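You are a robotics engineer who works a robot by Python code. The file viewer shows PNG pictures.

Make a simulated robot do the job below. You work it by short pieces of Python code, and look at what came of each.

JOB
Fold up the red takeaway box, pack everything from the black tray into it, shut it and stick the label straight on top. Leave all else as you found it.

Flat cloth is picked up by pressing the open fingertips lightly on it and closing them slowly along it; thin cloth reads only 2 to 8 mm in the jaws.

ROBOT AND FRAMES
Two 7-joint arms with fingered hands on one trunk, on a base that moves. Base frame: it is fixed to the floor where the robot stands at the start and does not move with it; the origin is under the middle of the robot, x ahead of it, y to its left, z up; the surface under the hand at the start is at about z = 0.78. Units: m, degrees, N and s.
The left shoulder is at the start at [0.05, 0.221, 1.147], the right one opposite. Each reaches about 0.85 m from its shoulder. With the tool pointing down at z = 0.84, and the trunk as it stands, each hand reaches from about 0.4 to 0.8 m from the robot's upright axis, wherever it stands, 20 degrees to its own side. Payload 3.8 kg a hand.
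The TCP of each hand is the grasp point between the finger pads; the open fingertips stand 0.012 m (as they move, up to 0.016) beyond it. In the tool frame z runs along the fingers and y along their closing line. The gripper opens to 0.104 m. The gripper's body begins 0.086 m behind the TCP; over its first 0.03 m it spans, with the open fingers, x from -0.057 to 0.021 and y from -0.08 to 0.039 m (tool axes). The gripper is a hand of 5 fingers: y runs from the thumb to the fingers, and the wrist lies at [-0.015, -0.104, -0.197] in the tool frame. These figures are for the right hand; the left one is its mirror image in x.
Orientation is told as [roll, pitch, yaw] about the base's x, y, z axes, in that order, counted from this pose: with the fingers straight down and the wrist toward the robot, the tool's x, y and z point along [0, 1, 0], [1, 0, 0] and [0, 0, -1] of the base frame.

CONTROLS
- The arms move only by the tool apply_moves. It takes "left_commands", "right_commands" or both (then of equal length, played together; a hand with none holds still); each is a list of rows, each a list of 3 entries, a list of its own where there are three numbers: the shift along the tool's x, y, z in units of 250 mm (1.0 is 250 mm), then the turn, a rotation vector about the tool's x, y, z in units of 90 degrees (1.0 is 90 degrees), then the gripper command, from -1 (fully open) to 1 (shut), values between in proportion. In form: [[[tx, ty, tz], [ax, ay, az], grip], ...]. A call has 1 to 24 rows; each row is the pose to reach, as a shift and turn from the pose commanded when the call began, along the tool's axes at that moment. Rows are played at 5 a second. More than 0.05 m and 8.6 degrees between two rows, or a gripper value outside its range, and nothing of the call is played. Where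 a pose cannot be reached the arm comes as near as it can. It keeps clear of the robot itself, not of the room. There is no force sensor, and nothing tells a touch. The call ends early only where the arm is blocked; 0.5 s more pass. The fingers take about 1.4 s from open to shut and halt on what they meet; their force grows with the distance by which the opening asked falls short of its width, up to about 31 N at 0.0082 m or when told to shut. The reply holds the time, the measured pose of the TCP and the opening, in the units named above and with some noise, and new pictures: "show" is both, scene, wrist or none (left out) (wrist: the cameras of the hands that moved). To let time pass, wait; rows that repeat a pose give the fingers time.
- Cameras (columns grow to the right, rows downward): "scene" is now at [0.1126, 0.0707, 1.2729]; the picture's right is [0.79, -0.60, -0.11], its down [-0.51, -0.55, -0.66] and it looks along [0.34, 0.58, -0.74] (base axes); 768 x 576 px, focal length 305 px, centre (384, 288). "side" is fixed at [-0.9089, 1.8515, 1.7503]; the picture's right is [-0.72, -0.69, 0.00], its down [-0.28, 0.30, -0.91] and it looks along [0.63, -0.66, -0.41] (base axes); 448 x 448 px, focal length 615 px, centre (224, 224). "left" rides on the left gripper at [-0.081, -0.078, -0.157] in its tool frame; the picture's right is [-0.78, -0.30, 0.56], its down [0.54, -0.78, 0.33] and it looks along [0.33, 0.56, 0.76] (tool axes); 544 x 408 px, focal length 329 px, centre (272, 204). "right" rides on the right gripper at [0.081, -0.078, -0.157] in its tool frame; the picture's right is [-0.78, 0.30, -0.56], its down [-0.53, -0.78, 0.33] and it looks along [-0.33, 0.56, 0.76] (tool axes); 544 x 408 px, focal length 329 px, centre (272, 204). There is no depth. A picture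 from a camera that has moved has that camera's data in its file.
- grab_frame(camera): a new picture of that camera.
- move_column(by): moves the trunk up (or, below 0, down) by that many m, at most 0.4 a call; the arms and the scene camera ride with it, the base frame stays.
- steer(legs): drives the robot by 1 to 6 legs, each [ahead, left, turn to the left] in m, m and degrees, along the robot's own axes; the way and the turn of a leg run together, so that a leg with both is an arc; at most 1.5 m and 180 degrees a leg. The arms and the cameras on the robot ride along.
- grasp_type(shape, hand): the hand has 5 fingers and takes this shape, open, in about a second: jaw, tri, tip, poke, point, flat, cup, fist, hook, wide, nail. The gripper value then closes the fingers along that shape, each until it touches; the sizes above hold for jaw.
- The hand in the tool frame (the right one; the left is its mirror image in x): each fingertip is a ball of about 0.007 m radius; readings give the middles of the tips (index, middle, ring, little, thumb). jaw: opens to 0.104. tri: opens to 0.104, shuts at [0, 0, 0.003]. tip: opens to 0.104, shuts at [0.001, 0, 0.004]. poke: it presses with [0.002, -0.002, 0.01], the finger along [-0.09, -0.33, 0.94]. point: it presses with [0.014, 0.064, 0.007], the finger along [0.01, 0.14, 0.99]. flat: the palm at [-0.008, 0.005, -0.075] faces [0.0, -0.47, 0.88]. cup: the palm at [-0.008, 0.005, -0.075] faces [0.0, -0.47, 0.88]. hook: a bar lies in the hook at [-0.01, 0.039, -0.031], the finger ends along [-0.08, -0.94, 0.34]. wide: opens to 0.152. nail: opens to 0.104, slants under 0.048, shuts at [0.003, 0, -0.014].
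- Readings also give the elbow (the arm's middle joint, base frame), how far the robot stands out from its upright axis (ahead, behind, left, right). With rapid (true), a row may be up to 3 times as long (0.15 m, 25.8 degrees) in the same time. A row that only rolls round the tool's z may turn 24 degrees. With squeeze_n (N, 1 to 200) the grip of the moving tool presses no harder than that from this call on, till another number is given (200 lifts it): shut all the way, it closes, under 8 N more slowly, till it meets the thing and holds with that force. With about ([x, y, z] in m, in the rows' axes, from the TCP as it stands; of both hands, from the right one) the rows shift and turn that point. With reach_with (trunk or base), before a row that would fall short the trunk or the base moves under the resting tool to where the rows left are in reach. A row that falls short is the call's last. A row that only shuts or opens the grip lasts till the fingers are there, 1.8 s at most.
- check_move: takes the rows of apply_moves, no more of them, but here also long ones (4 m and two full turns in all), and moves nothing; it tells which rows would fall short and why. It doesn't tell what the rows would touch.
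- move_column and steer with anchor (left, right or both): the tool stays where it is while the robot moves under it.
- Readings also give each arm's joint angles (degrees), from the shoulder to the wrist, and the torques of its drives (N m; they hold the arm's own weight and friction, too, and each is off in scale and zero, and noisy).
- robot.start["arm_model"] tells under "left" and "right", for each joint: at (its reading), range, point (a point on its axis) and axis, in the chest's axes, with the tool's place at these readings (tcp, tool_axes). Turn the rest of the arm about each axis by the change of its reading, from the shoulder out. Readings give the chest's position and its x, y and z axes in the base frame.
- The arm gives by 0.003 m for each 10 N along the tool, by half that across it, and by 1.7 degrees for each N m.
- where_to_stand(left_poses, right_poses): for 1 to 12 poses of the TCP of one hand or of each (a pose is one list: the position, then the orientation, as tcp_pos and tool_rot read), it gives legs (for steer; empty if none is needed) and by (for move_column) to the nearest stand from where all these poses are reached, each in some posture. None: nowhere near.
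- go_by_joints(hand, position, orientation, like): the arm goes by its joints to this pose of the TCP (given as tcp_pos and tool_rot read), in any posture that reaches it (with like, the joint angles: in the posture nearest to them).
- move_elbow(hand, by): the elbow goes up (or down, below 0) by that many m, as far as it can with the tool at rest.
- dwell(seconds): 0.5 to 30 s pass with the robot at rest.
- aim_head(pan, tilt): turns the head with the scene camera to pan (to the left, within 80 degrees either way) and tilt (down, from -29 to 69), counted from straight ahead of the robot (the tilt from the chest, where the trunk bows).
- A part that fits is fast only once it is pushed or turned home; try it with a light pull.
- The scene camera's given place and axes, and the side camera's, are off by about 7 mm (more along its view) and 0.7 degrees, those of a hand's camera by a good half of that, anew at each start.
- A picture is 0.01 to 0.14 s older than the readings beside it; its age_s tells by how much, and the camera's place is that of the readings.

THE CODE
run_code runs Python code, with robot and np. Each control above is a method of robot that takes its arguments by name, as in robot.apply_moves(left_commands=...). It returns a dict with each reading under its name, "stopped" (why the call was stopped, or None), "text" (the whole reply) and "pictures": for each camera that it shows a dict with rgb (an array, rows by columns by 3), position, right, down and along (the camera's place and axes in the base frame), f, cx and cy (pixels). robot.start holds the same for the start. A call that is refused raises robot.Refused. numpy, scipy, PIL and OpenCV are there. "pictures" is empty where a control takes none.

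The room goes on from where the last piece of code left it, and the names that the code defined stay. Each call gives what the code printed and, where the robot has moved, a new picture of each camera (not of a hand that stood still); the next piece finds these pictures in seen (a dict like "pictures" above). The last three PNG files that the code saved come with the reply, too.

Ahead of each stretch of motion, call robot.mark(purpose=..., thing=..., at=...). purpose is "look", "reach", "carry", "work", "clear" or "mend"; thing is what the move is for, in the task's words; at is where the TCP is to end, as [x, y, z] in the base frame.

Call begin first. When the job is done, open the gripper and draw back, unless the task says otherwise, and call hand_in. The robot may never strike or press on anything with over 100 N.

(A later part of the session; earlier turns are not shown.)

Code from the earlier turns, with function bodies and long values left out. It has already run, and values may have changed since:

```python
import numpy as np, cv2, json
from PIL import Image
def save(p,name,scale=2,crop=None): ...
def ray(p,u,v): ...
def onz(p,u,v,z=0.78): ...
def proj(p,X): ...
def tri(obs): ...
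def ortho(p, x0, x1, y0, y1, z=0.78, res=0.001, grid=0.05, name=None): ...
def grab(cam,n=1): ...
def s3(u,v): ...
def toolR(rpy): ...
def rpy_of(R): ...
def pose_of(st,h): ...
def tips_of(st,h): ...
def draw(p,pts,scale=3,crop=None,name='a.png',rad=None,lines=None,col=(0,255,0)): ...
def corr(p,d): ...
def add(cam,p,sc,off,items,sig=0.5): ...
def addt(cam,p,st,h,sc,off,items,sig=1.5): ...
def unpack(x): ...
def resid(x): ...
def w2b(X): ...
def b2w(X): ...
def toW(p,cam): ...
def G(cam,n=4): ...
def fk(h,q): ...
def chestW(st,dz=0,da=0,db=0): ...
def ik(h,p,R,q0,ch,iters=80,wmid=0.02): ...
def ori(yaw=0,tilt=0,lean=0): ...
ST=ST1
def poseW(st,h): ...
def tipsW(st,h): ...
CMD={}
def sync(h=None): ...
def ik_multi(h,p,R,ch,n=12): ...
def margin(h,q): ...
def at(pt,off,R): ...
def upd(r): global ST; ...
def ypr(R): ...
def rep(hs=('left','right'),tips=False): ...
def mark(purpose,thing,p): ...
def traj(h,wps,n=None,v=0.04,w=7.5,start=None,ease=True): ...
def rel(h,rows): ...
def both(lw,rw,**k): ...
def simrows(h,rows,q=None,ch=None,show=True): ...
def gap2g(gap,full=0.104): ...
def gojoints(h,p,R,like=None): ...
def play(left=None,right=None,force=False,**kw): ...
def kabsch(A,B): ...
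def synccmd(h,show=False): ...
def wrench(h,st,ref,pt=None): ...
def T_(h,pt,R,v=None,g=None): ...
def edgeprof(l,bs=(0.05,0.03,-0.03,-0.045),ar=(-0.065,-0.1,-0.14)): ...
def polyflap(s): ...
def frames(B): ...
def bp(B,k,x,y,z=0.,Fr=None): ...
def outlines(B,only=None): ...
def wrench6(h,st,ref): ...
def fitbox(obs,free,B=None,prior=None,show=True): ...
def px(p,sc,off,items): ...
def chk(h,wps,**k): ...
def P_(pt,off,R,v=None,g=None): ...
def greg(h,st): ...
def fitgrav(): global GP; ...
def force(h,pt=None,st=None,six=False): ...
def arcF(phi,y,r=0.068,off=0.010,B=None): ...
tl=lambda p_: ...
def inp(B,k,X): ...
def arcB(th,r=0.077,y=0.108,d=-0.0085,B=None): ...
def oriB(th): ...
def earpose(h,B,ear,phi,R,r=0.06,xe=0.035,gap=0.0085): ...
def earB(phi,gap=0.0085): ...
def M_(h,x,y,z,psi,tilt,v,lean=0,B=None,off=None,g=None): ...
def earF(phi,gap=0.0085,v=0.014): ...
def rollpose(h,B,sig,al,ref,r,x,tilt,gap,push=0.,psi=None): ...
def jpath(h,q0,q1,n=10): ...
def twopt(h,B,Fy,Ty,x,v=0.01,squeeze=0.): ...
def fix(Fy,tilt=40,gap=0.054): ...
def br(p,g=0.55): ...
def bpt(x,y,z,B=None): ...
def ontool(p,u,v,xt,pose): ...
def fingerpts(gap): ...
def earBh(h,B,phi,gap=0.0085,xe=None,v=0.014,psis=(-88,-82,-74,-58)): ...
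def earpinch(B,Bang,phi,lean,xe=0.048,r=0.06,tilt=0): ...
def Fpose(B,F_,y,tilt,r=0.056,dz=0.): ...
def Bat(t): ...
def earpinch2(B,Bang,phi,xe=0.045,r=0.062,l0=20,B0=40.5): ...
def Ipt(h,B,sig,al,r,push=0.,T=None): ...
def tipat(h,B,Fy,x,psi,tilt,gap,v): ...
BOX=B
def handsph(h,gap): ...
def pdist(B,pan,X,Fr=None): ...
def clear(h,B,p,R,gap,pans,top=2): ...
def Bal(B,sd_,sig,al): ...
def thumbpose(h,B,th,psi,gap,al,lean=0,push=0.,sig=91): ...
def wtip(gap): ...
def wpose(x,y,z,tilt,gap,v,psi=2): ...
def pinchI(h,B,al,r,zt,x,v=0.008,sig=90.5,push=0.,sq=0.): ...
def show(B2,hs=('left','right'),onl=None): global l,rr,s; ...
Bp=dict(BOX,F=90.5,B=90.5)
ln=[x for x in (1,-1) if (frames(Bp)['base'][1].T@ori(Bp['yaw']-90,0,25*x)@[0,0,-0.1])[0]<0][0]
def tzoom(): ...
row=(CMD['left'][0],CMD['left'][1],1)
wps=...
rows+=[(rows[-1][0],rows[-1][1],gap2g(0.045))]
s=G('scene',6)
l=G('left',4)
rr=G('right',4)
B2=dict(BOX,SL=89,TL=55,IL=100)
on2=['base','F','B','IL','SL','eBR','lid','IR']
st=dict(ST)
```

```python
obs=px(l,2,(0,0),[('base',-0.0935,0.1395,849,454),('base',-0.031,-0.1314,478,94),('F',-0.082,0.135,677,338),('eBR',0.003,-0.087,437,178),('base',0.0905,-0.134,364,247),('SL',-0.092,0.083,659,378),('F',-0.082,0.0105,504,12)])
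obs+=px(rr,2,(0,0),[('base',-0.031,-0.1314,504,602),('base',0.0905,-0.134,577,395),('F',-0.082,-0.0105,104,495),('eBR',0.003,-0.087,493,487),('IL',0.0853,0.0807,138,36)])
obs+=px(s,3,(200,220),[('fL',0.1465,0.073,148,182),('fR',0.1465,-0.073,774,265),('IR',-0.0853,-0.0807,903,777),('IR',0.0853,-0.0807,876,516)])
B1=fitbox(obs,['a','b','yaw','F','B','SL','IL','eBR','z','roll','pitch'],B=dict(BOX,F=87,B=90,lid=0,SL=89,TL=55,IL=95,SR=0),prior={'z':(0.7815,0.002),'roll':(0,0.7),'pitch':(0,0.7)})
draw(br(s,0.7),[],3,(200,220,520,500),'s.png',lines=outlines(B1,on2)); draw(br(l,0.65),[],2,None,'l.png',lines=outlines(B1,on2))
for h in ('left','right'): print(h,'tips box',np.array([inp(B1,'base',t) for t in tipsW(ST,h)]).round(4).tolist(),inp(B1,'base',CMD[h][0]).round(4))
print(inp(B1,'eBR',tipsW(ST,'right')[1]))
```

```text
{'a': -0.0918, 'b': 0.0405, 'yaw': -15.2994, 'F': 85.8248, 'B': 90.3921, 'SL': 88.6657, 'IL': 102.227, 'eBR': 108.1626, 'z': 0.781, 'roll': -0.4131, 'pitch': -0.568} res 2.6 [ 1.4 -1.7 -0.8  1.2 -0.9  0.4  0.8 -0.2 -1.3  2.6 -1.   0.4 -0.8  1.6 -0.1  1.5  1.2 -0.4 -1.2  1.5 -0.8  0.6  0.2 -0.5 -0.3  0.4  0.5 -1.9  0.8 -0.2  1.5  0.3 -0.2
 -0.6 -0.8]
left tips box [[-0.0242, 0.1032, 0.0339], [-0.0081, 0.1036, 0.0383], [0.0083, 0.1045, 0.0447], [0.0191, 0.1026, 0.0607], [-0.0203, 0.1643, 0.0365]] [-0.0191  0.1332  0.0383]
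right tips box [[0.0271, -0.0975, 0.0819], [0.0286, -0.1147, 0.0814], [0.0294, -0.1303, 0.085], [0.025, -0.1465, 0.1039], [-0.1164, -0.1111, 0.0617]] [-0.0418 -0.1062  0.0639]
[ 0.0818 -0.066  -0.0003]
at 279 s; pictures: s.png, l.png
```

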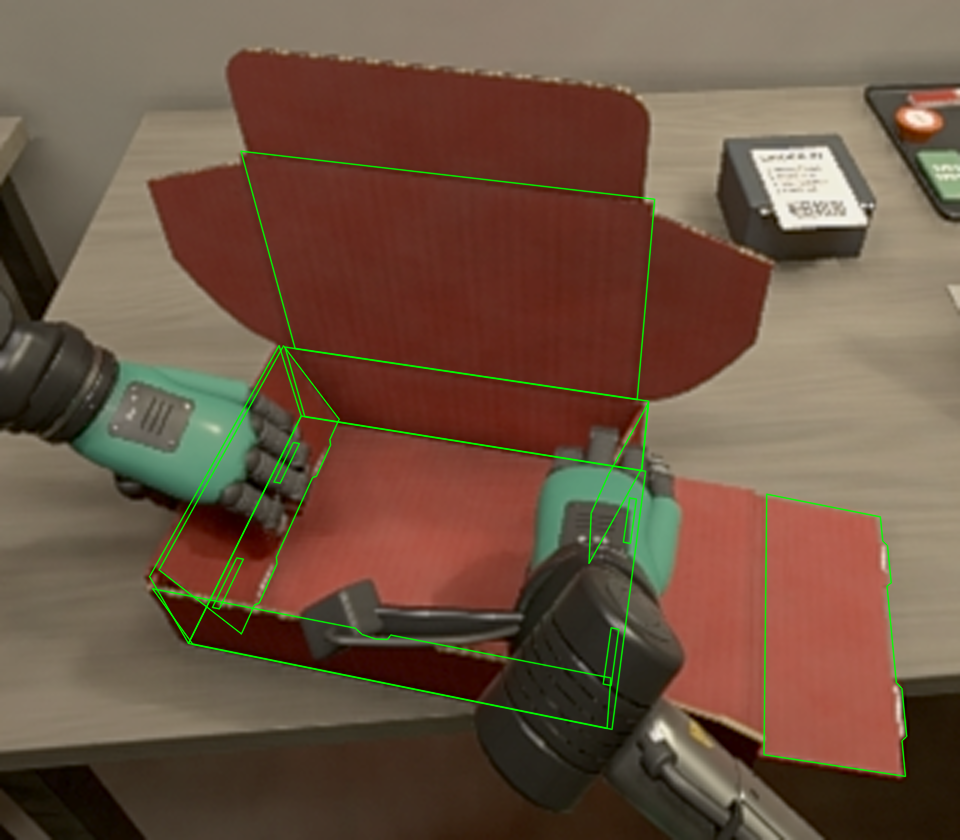

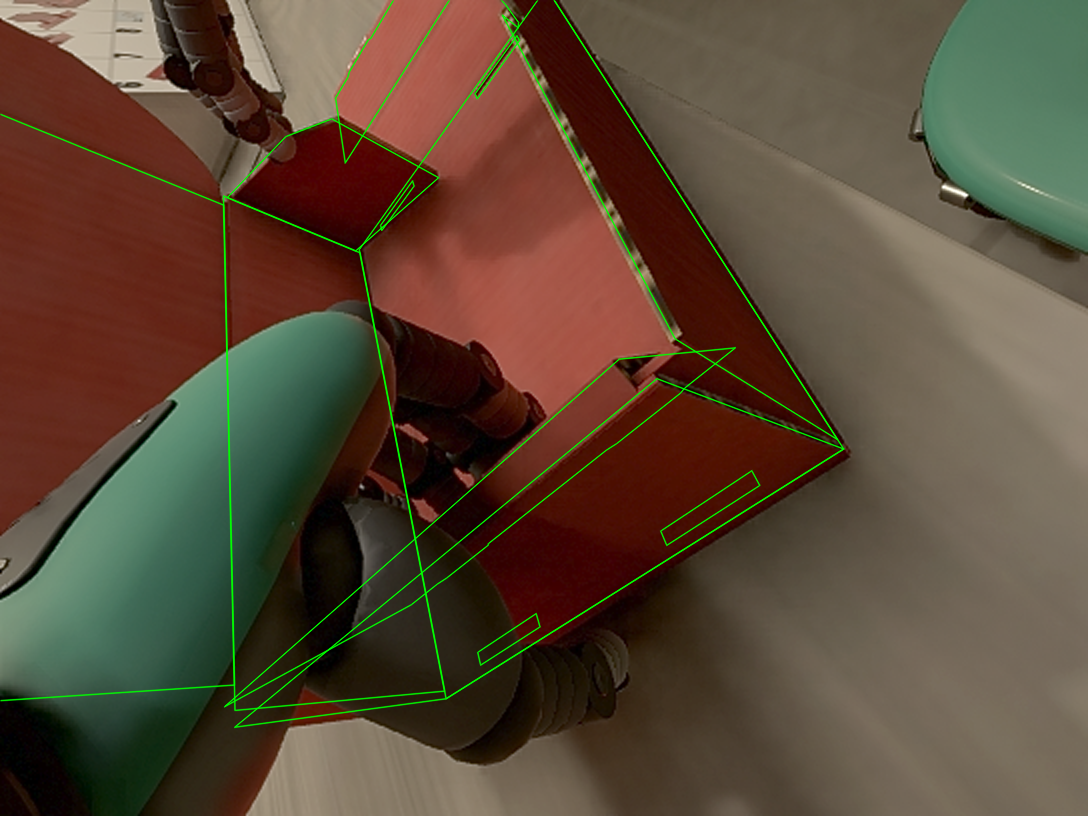

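```python
BOX.update(B1); BOX.update(roll=0,pitch=0,z=0.7815); Bp=dict(BOX,F=89,B=90.5)
pR,RR=CMD['right']; ex=frames(Bp)['base'][1][:,0]
mark('work','front wall of the box',pR+0.004*ex)
print(play(right=traj('right',[(pR+0.004*ex+[0,0,-0.0005],RR,1-2*0.125/0.152,0.0015)]),squeeze_n=5))
wps=[(bp(Bp,'base',-0.019,0.1345,0.032),ori(Bp['yaw']-90,0,20*ln),gap2g(0.02),0.004),(bp(Bp,'base',-0.019,0.1345,0.028),ori(Bp['yaw']-90,0,24*ln),1,0.004)]
rows=traj('left',wps,w=2.5); rows+=[rows[-1]]*2
mark('mend','left inner wall of the box',rows[-1][0])
print(play(left=rows,squeeze_n=12))
show(Bal(Bp,'L',90.5,180),onl=None); print(ST['left_fingertips'],ST['right_fingertips']); tzoom()
```

```text
True
True
left p [-0.0738  0.1774  0.8109] err mm [0.9 2.1 1.4] ytl [-105.    -0.1   24. ] gap 0.0201 q [ 28.  41. -34.  88.  84. -66. -99.] tq [9.65, 2.15, 3.88, 5.12, 1.14, 0.25, -0.04]
right p [-0.1578 -0.0497  0.8486] err mm [-1.   1.7  3.9] ytl [-12.2   9.1  -0.2] gap 0.1249 q [  7.  16. -45. 120. -26. -87.  57.] tq [2.76, -0.44, 1.19, 5.35, 0.12, -0.02, -0.09]
[0.3 3.3 3. ] [-0.  -0.9  6.8]
left tips box [[-0.0228, 0.1235, 0.0243], [-0.007, 0.1228, 0.0305], [0.0065, 0.1243, 0.04], [0.015, 0.1223, 0.0578], [-0.0188, 0.1459, 0.03]]
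right tips box [[0.0272, -0.0948, 0.0808], [0.0323, -0.1117, 0.0826], [0.0296, -0.1282, 0.084], [0.0249, -0.1439, 0.1033], [-0.1076, -0.1081, 0.0588]]
[[-0.0059, 0.0133, 0.0029], [0.011, 0.0141, 0.0037], [0.0273, 0.0127, 0.0005], [0.0422, 0.0147, -0.0123], [0.0002, -0.0091, -0.0005]] [[0.006, 0.0687, -0.0029], [-0.0112, 0.0731, -0.0039], [-0.0275, 0.0698, -0.0058], [-0.043, 0.0674, -0.0257], [-0.0001, -0.0684, -0.0026]]
at 283 s; pictures: scene, right, left, side, s.png, l.png, r.png
```

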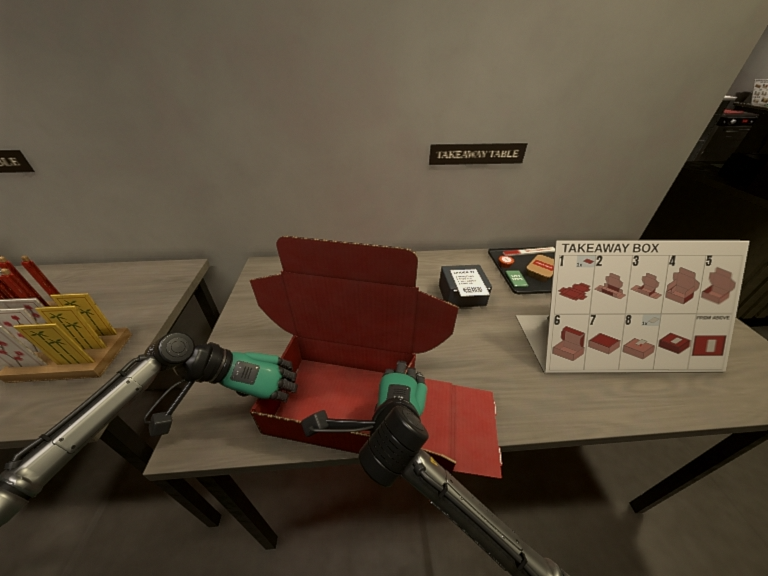

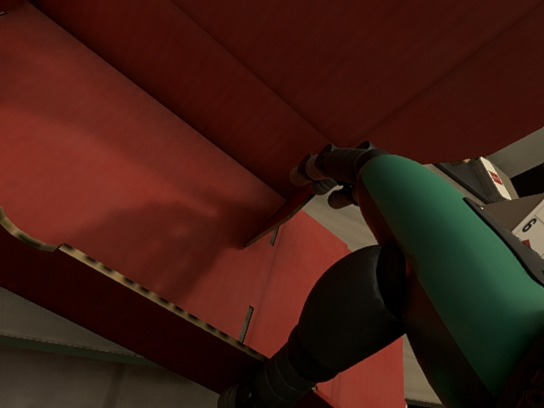

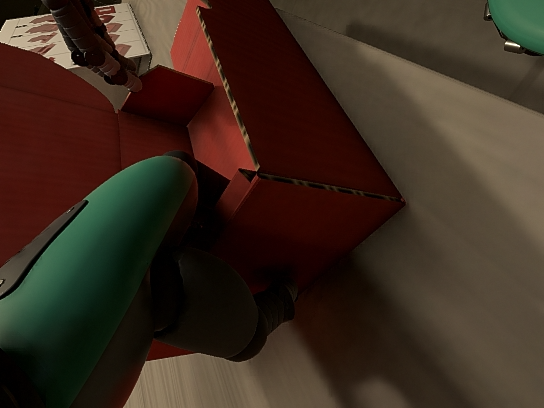

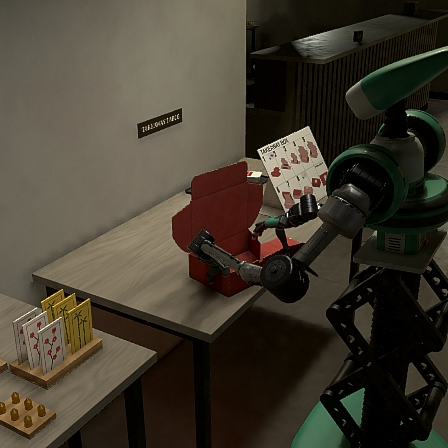

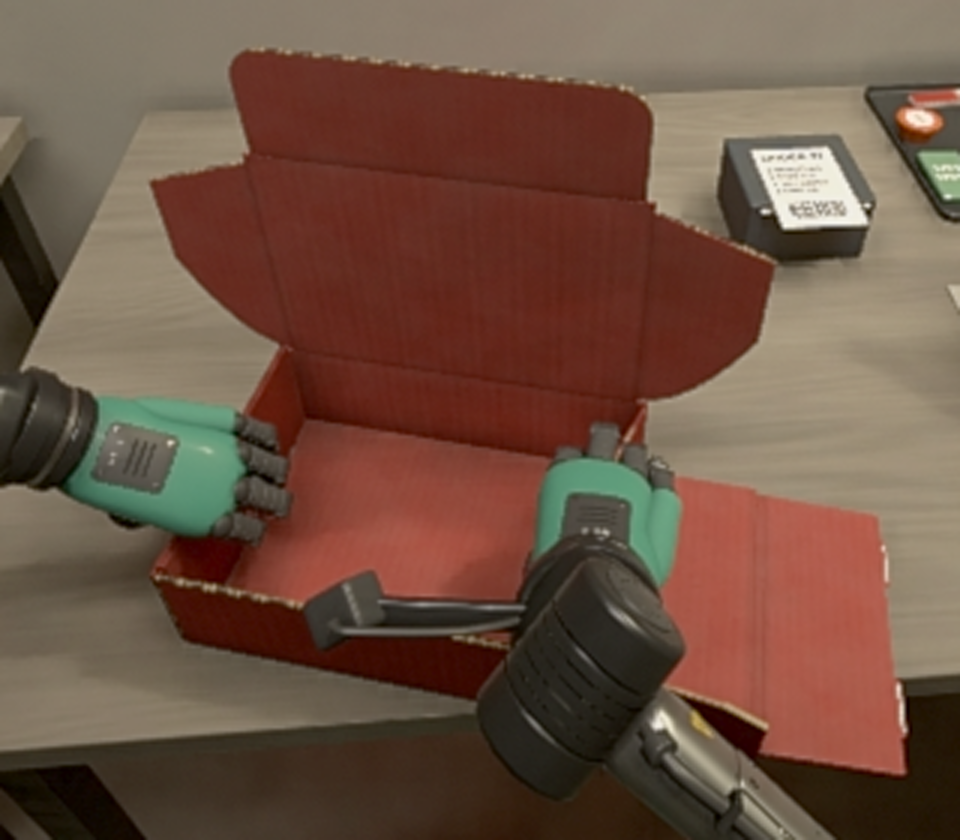

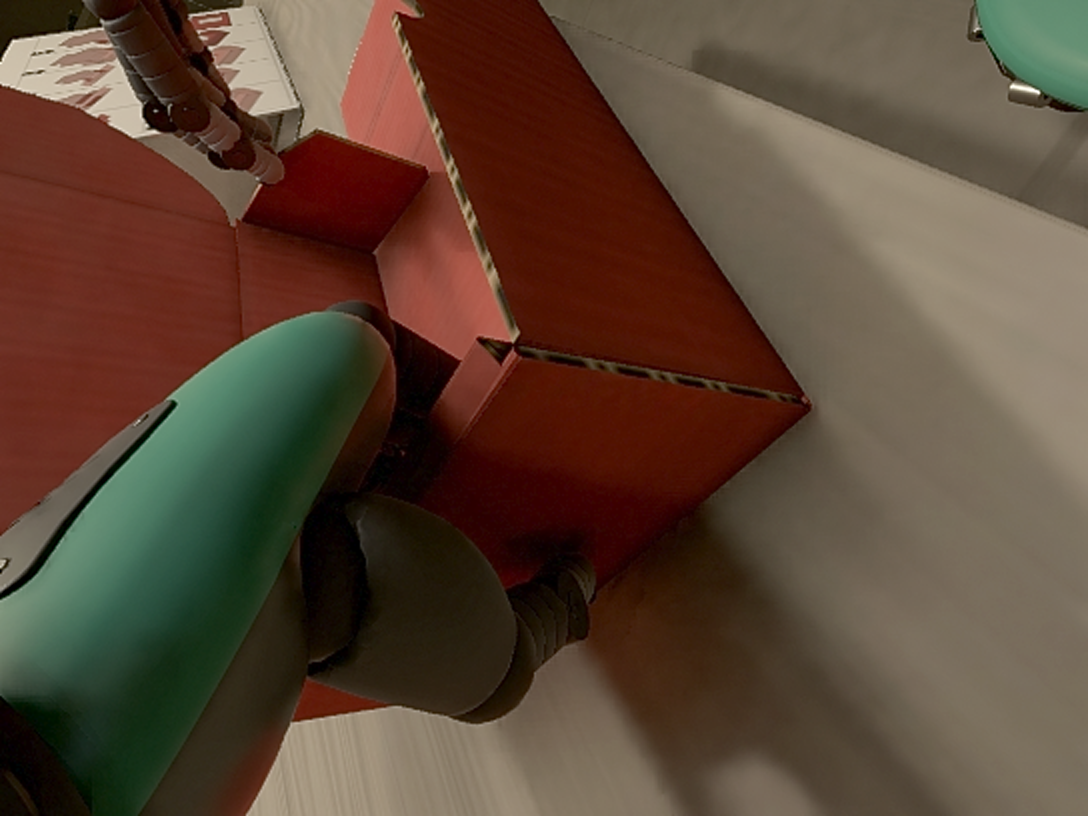

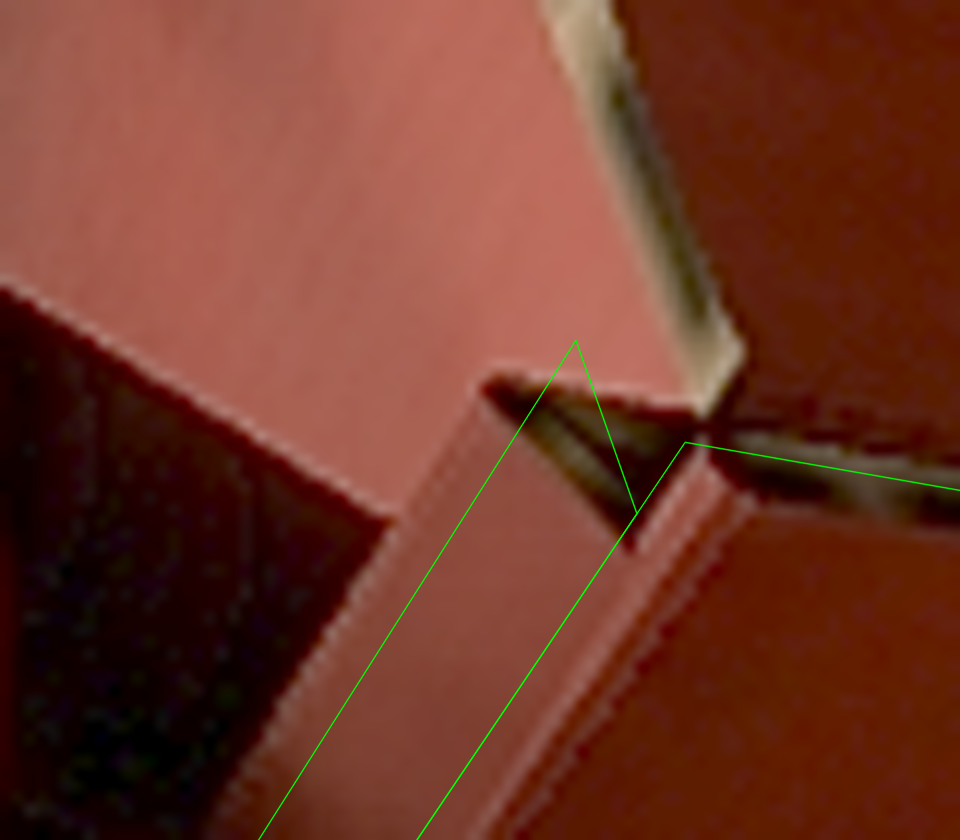

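```python
wps=[(bp(Bp,'base',-0.019,0.135,0.020),ori(Bp['yaw']-90,0,33*ln),1,0.003),(bp(Bp,'base',-0.018,0.134,-0.004),ori(Bp['yaw']-90,-2,38*ln),1,0.003)]
rows=traj('left',wps,w=3); rows+=[rows[-1]]
print(play(left=rows,squeeze_n=8))
def st_():
    global l,s
    rep(['left'],False); print('F at palm',force('left',bp(Bp,'base',-0.068,0.131,0.087)), ST['left_fingertips'])
    l=G('left',4); u=proj(l,bp(Bp,'base',-0.089,0.135,0.085)).astype(int)
    return draw(br(l,0.5),[],12,(u[0]-22,u[1]-22,u[0]+28,u[1]+25),None,lines=outlines(dict(Bp,SL=90,TL=90,IL=90),['TL','SL']))
a0=st_(); upd(robot.dwell(seconds=10)); a1=st_()
Image.fromarray(np.hstack([a0,a1])).save('r.png')
s=G('scene',12); draw(br(s,0.55),[],16,(270,340,330,390),'s.png'); print('tips box',np.array([inp(Bp,'base',t) for t in tipsW(ST,'left')]).round(4).tolist())
```

```text
True
left p [-0.0732  0.1744  0.8   ] err mm [ 0.6 -0.1 22.5] ytl [-104.4   -2.7   35.2] gap 0.012 q [  20.   42.  -31.   93.   81.  -53. -105.] tq [-10.22, 6.53, -8.37, -7.21, -3.27, -2.12, -1.04]
F at palm [ 1.6 -1.1 46.5] [[-0.0061, 0.0089, 0.0034], [0.0105, 0.0113, 0.0029], [0.027, 0.0104, -0.0004], [0.0431, 0.0101, -0.0119], [0.0012, -0.0117, 0.0019]]
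left p [-0.0732  0.1745  0.7998] err mm [ 0.6 -0.  22.3] ytl [-104.3   -2.8   35.3] gap 0.012 q [  20.   42.  -31.   93.   81.  -53. -105.] tq [-8.71, 7.0, -7.16, -7.34, -3.17, -2.16, -1.03]
F at palm [ 2.4 -3.5 43.6] [[-0.0061, 0.0089, 0.0034], [0.0105, 0.0113, 0.0029], [0.027, 0.0104, -0.0004], [0.0431, 0.0101, -0.0119], [0.0012, -0.0117, 0.0019]]
tips box [[-0.02, 0.1254, 0.0116], [-0.0066, 0.1232, 0.0215], [0.0049, 0.1241, 0.0338], [0.0114, 0.124, 0.0525], [-0.0158, 0.146, 0.0179]]
at 296 s; pictures: scene, left, side, r.png, s.png
```

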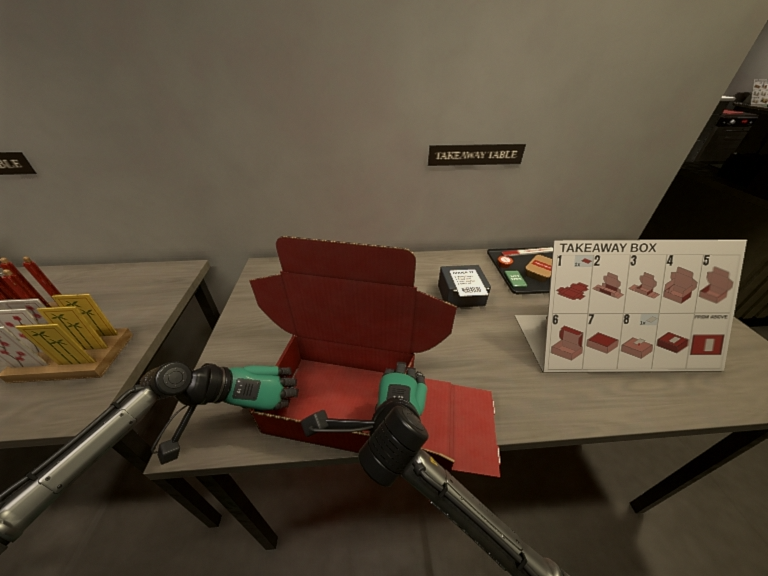

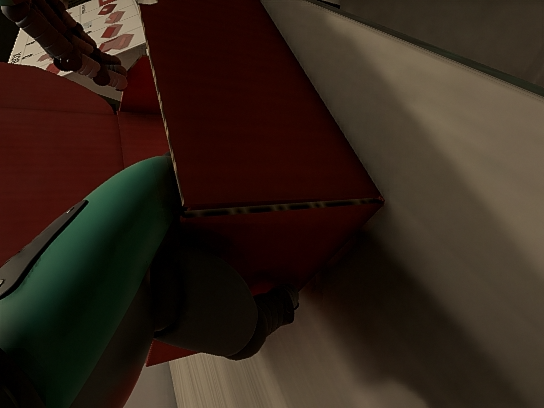

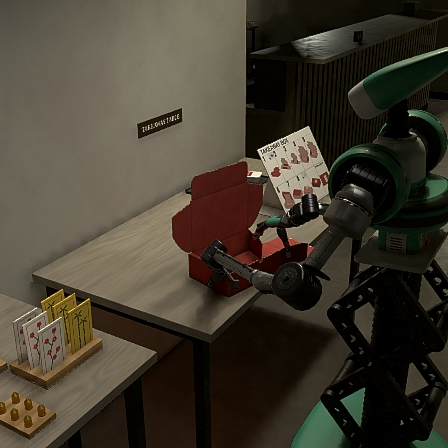

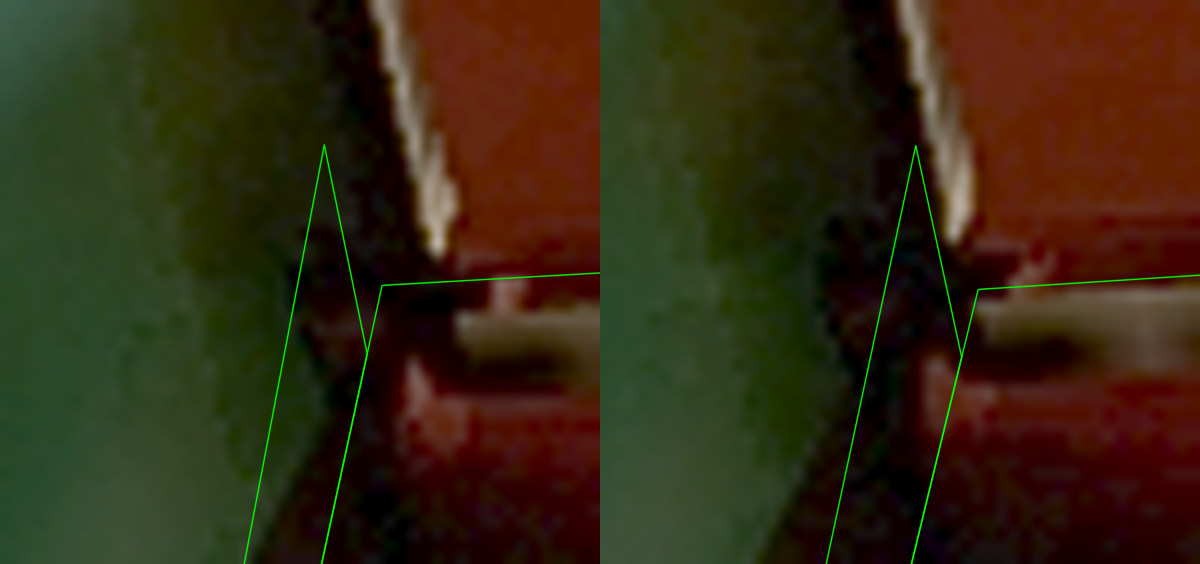

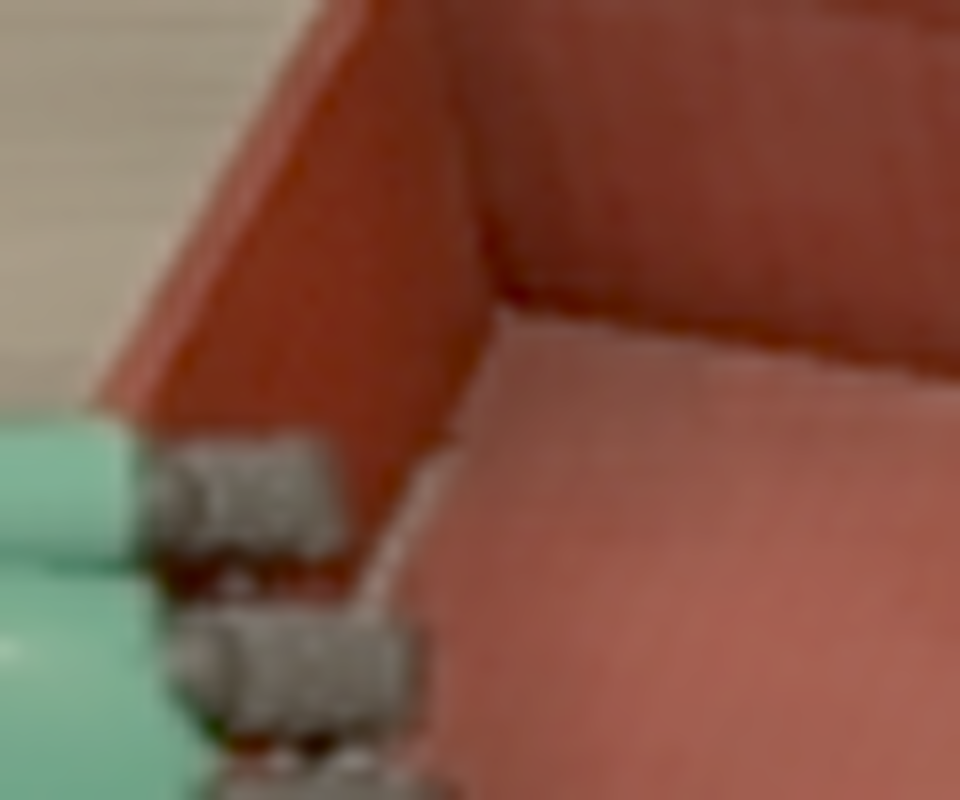

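```python
rr=G('right',8); l=G('left',6)
def rect(p,B,pan,x0,x1,y0,y1,z=0.0015,res=0.0001):
    xs=np.arange(x1,x0,-res); ys=np.arange(y1,y0,-res); X,Y=np.meshgrid(xs,ys,indexing='ij'); o,R=frames(B)[pan]
    P=o+np.stack([X,Y,np.full_like(X,z)],-1).reshape(-1,3)@R.T; u=proj(p,P).reshape(len(xs),len(ys),2)-0.5
    return cv2.remap(p['rgb'],u[...,0].astype(np.float32),u[...,1].astype(np.float32),cv2.INTER_CUBIC)
im=rect(br(rr,0.6),Bp,'base',-0.07,0.0,-0.16,-0.11)
for y in np.arange(-0.16,-0.11,0.005): c=int((-0.11-y)/0.0001); cv2.line(im,(c,0),(c,20),(0,255,0),1); cv2.putText(im,'%d'%round(-y*1000),(c-10,35),0,0.35,(0,255,0))
Image.fromarray(im).save('r.png')
save(br(l,0.45),'l.png',4,(110,100,330,290))
s=G('scene',16); im=rect(br(s,0.55),Bp,'base',0.02,0.1,0.11,0.15,res=0.0001)
for y in np.arange(0.11,0.15,0.005): c=int((0.15-y)/0.0001); cv2.line(im,(c,0),(c,20),(0,255,0),1); cv2.putText(im,'%d'%round(y*1000),(c-10,35),0,0.35,(0,255,0))
Image.fromarray(im).save('s.png')
```

```text
at 296 s; pictures: r.png, l.png, s.png
```

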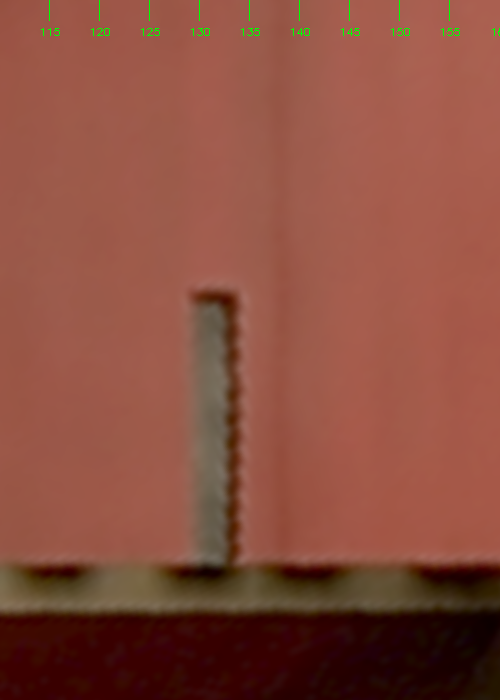

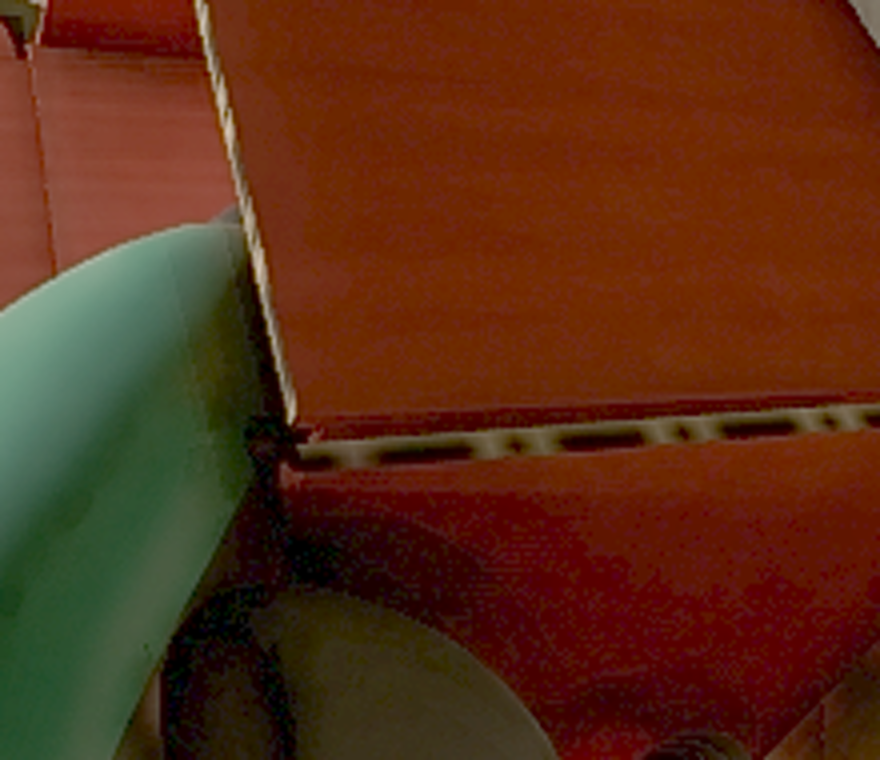

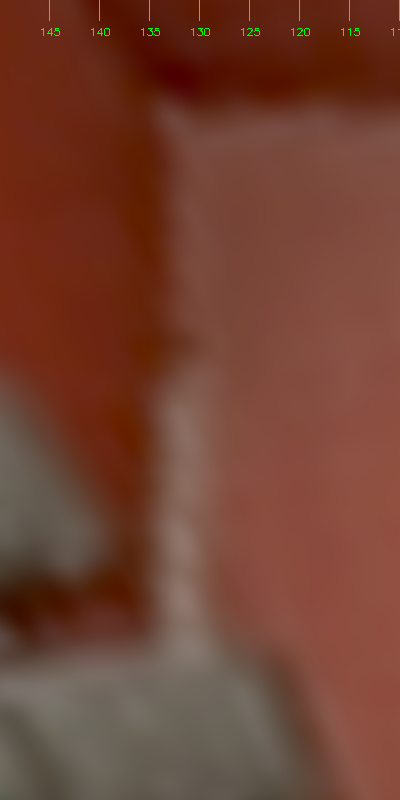

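```python
wps=[(bp(Bp,'base',-0.018,0.1345,0.019),ori(Bp['yaw']-90,-2,34*ln),1,0.008),(bp(Bp,'base',-0.018,0.1345,0.026),ori(Bp['yaw']-90,0,24*ln),1,0.006)]
print(play(left=traj('left',wps,w=5),squeeze_n=3))
show(Bal(Bp,'L',90.5,180),onl=None); print(ST['left_fingertips']); tzoom()
s=G('scene',12); draw(br(s,0.55),[],10,(240,330,335,420),'s.png');
```

```text
True
left p [-0.0743  0.1762  0.8089] err mm [-0.5  1.2  1.4] ytl [-105.6   -0.2   24.3] gap 0.0111 q [  28.   40.  -34.   87.   83.  -66. -100.] tq [11.64, 3.76, 5.82, 5.1, 0.92, 0.25, -0.08]
right p [-0.1563 -0.0496  0.8503] err mm [0.5 1.7 5.6] ytl [-12.    9.6  -0.1] gap 0.1245 q [  7.  16. -45. 120. -26. -87.  57.] tq [2.02, 1.2, 1.61, 4.14, 0.28, -0.22, -0.07]
[ 0.8 -0.6 -1.3] [-1.5 -0.4 10.3]
left tips box [[-0.0231, 0.1244, 0.0219], [-0.007, 0.1241, 0.0279], [0.0054, 0.1242, 0.0394], [0.015, 0.1255, 0.0558], [-0.0177, 0.1479, 0.0245]]
right tips box [[0.0284, -0.0941, 0.0831], [0.0309, -0.1111, 0.082], [0.0309, -0.1275, 0.0862], [0.0261, -0.1433, 0.1055], [-0.1081, -0.1079, 0.0603]]
[[-0.0061, 0.0111, 0.0032], [0.011, 0.0113, 0.0044], [0.0271, 0.0112, -0.001], [0.0426, 0.0098, -0.012], [-0.0002, -0.0124, 0.0031]]
at 297 s; pictures: scene, left, side, l.png, r.png, s.png
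```

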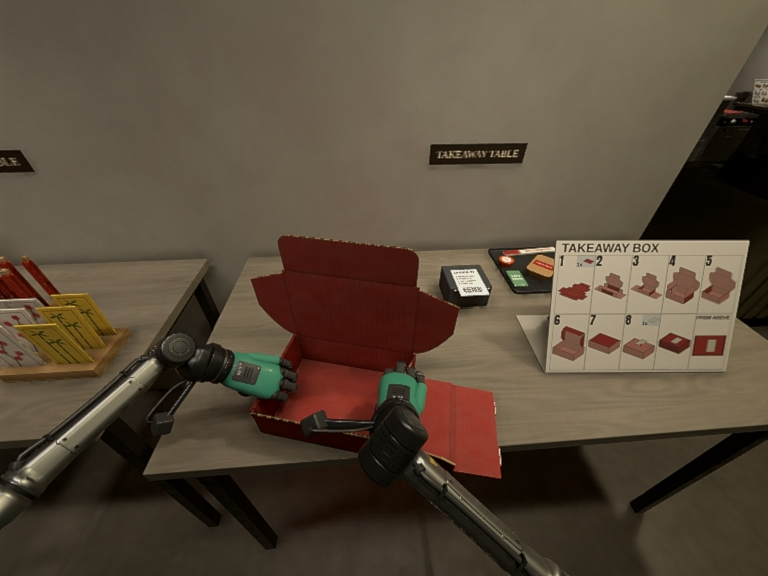

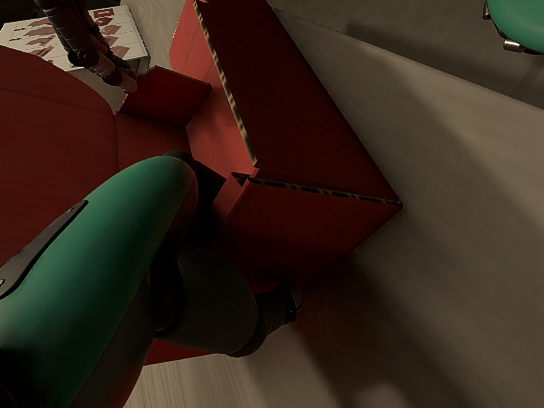

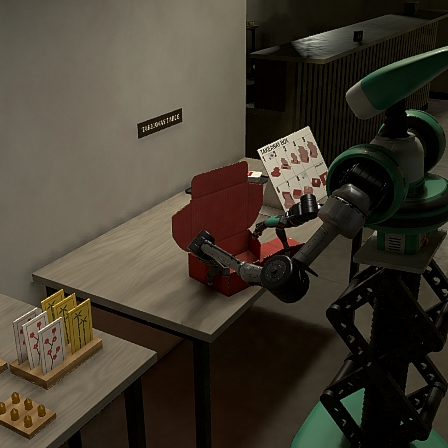

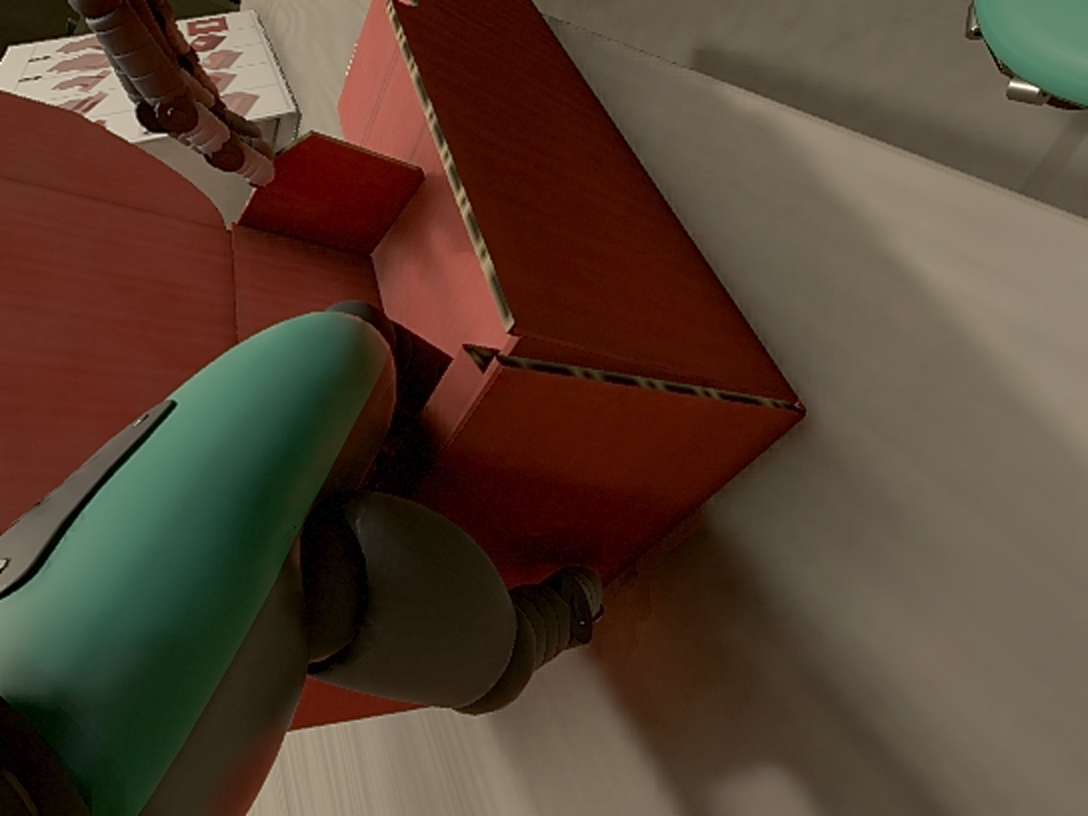

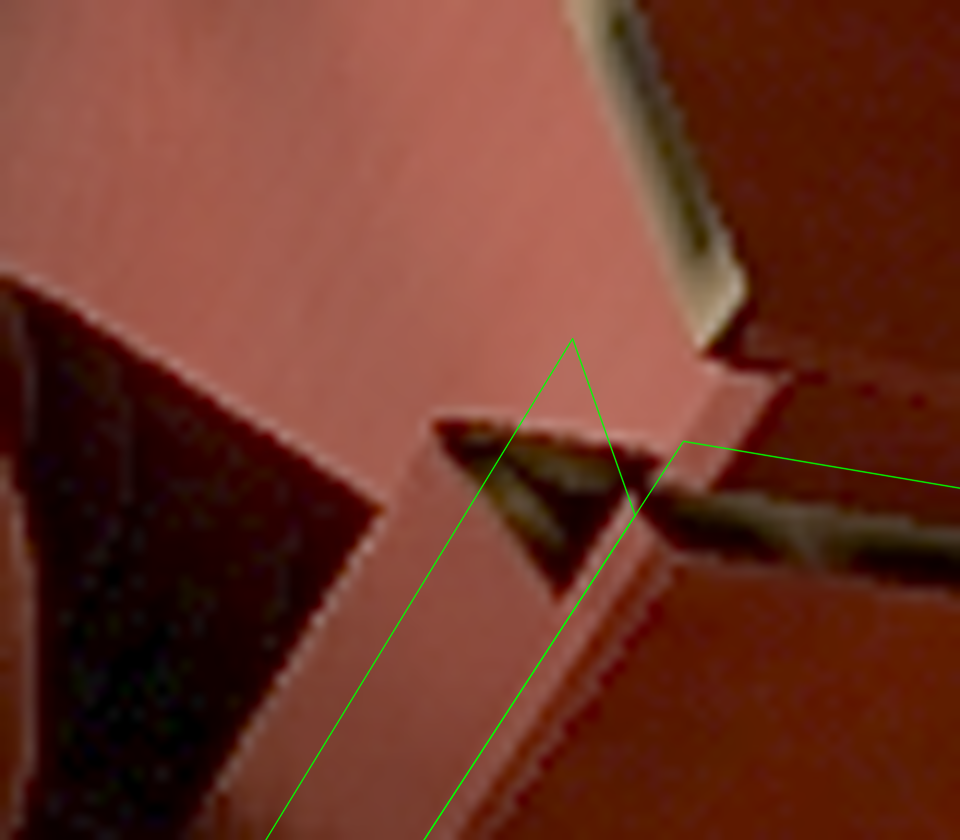

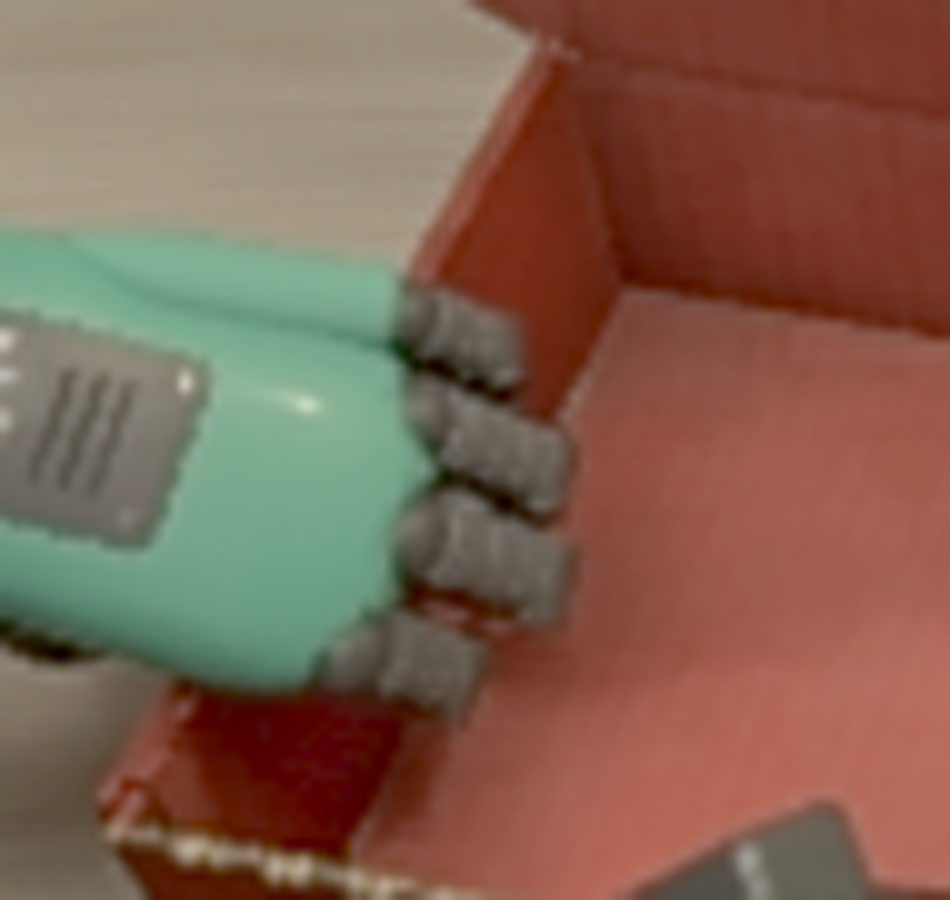

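```python
print(play(left=[(CMD['left'][0],CMD['left'][1],gap2g(0.032))])); upd(robot.dwell(seconds=0.8))
show(Bal(Bp,'L',90.5,180),onl=None); print(ST['left_fingertips']); tzoom()
s=G('scene',12); draw(br(s,0.55),[],10,(240,330,335,420),'s.png'); draw(br(rr,0.5),[],12,(0,0,80,60),'l.png')
```

```text
True
left p [-0.0743  0.1761  0.8089] err mm [-0.6  1.1  1.4] ytl [-105.4   -0.1   24.3] gap 0.0321 q [  28.   40.  -34.   87.   83.  -66. -100.] tq [10.62, 4.29, 5.34, 4.38, 0.55, 0.22, -0.05]
right p [-0.1567 -0.0504  0.851 ] err mm [0.1 0.9 6.3] ytl [-12.    9.7  -0.1] gap 0.1242 q [  7.  16. -45. 120. -26. -87.  57.] tq [1.99, 1.53, 1.82, 3.86, 0.13, -0.29, -0.1]
[ 0.2 -1.2  1.1] [-2.1  0.3 10.7]
left tips box [[-0.0233, 0.1129, 0.0207], [-0.0071, 0.1121, 0.0286], [0.0062, 0.1127, 0.0382], [0.0141, 0.1095, 0.0555], [-0.0165, 0.1594, 0.0253]]
right tips box [[0.0282, -0.095, 0.0839], [0.0307, -0.1115, 0.0837], [0.0307, -0.1284, 0.087], [0.0259, -0.1442, 0.1063], [-0.1083, -0.1088, 0.0609]]
[[-0.0068, 0.0225, 0.0042], [0.0112, 0.0233, 0.0037], [0.0273, 0.0227, 0.0004], [0.0416, 0.0258, -0.0121], [0.0012, -0.024, 0.0029]]
at 300 s; pictures: scene, left, side, r.png, s.png, l.png
```

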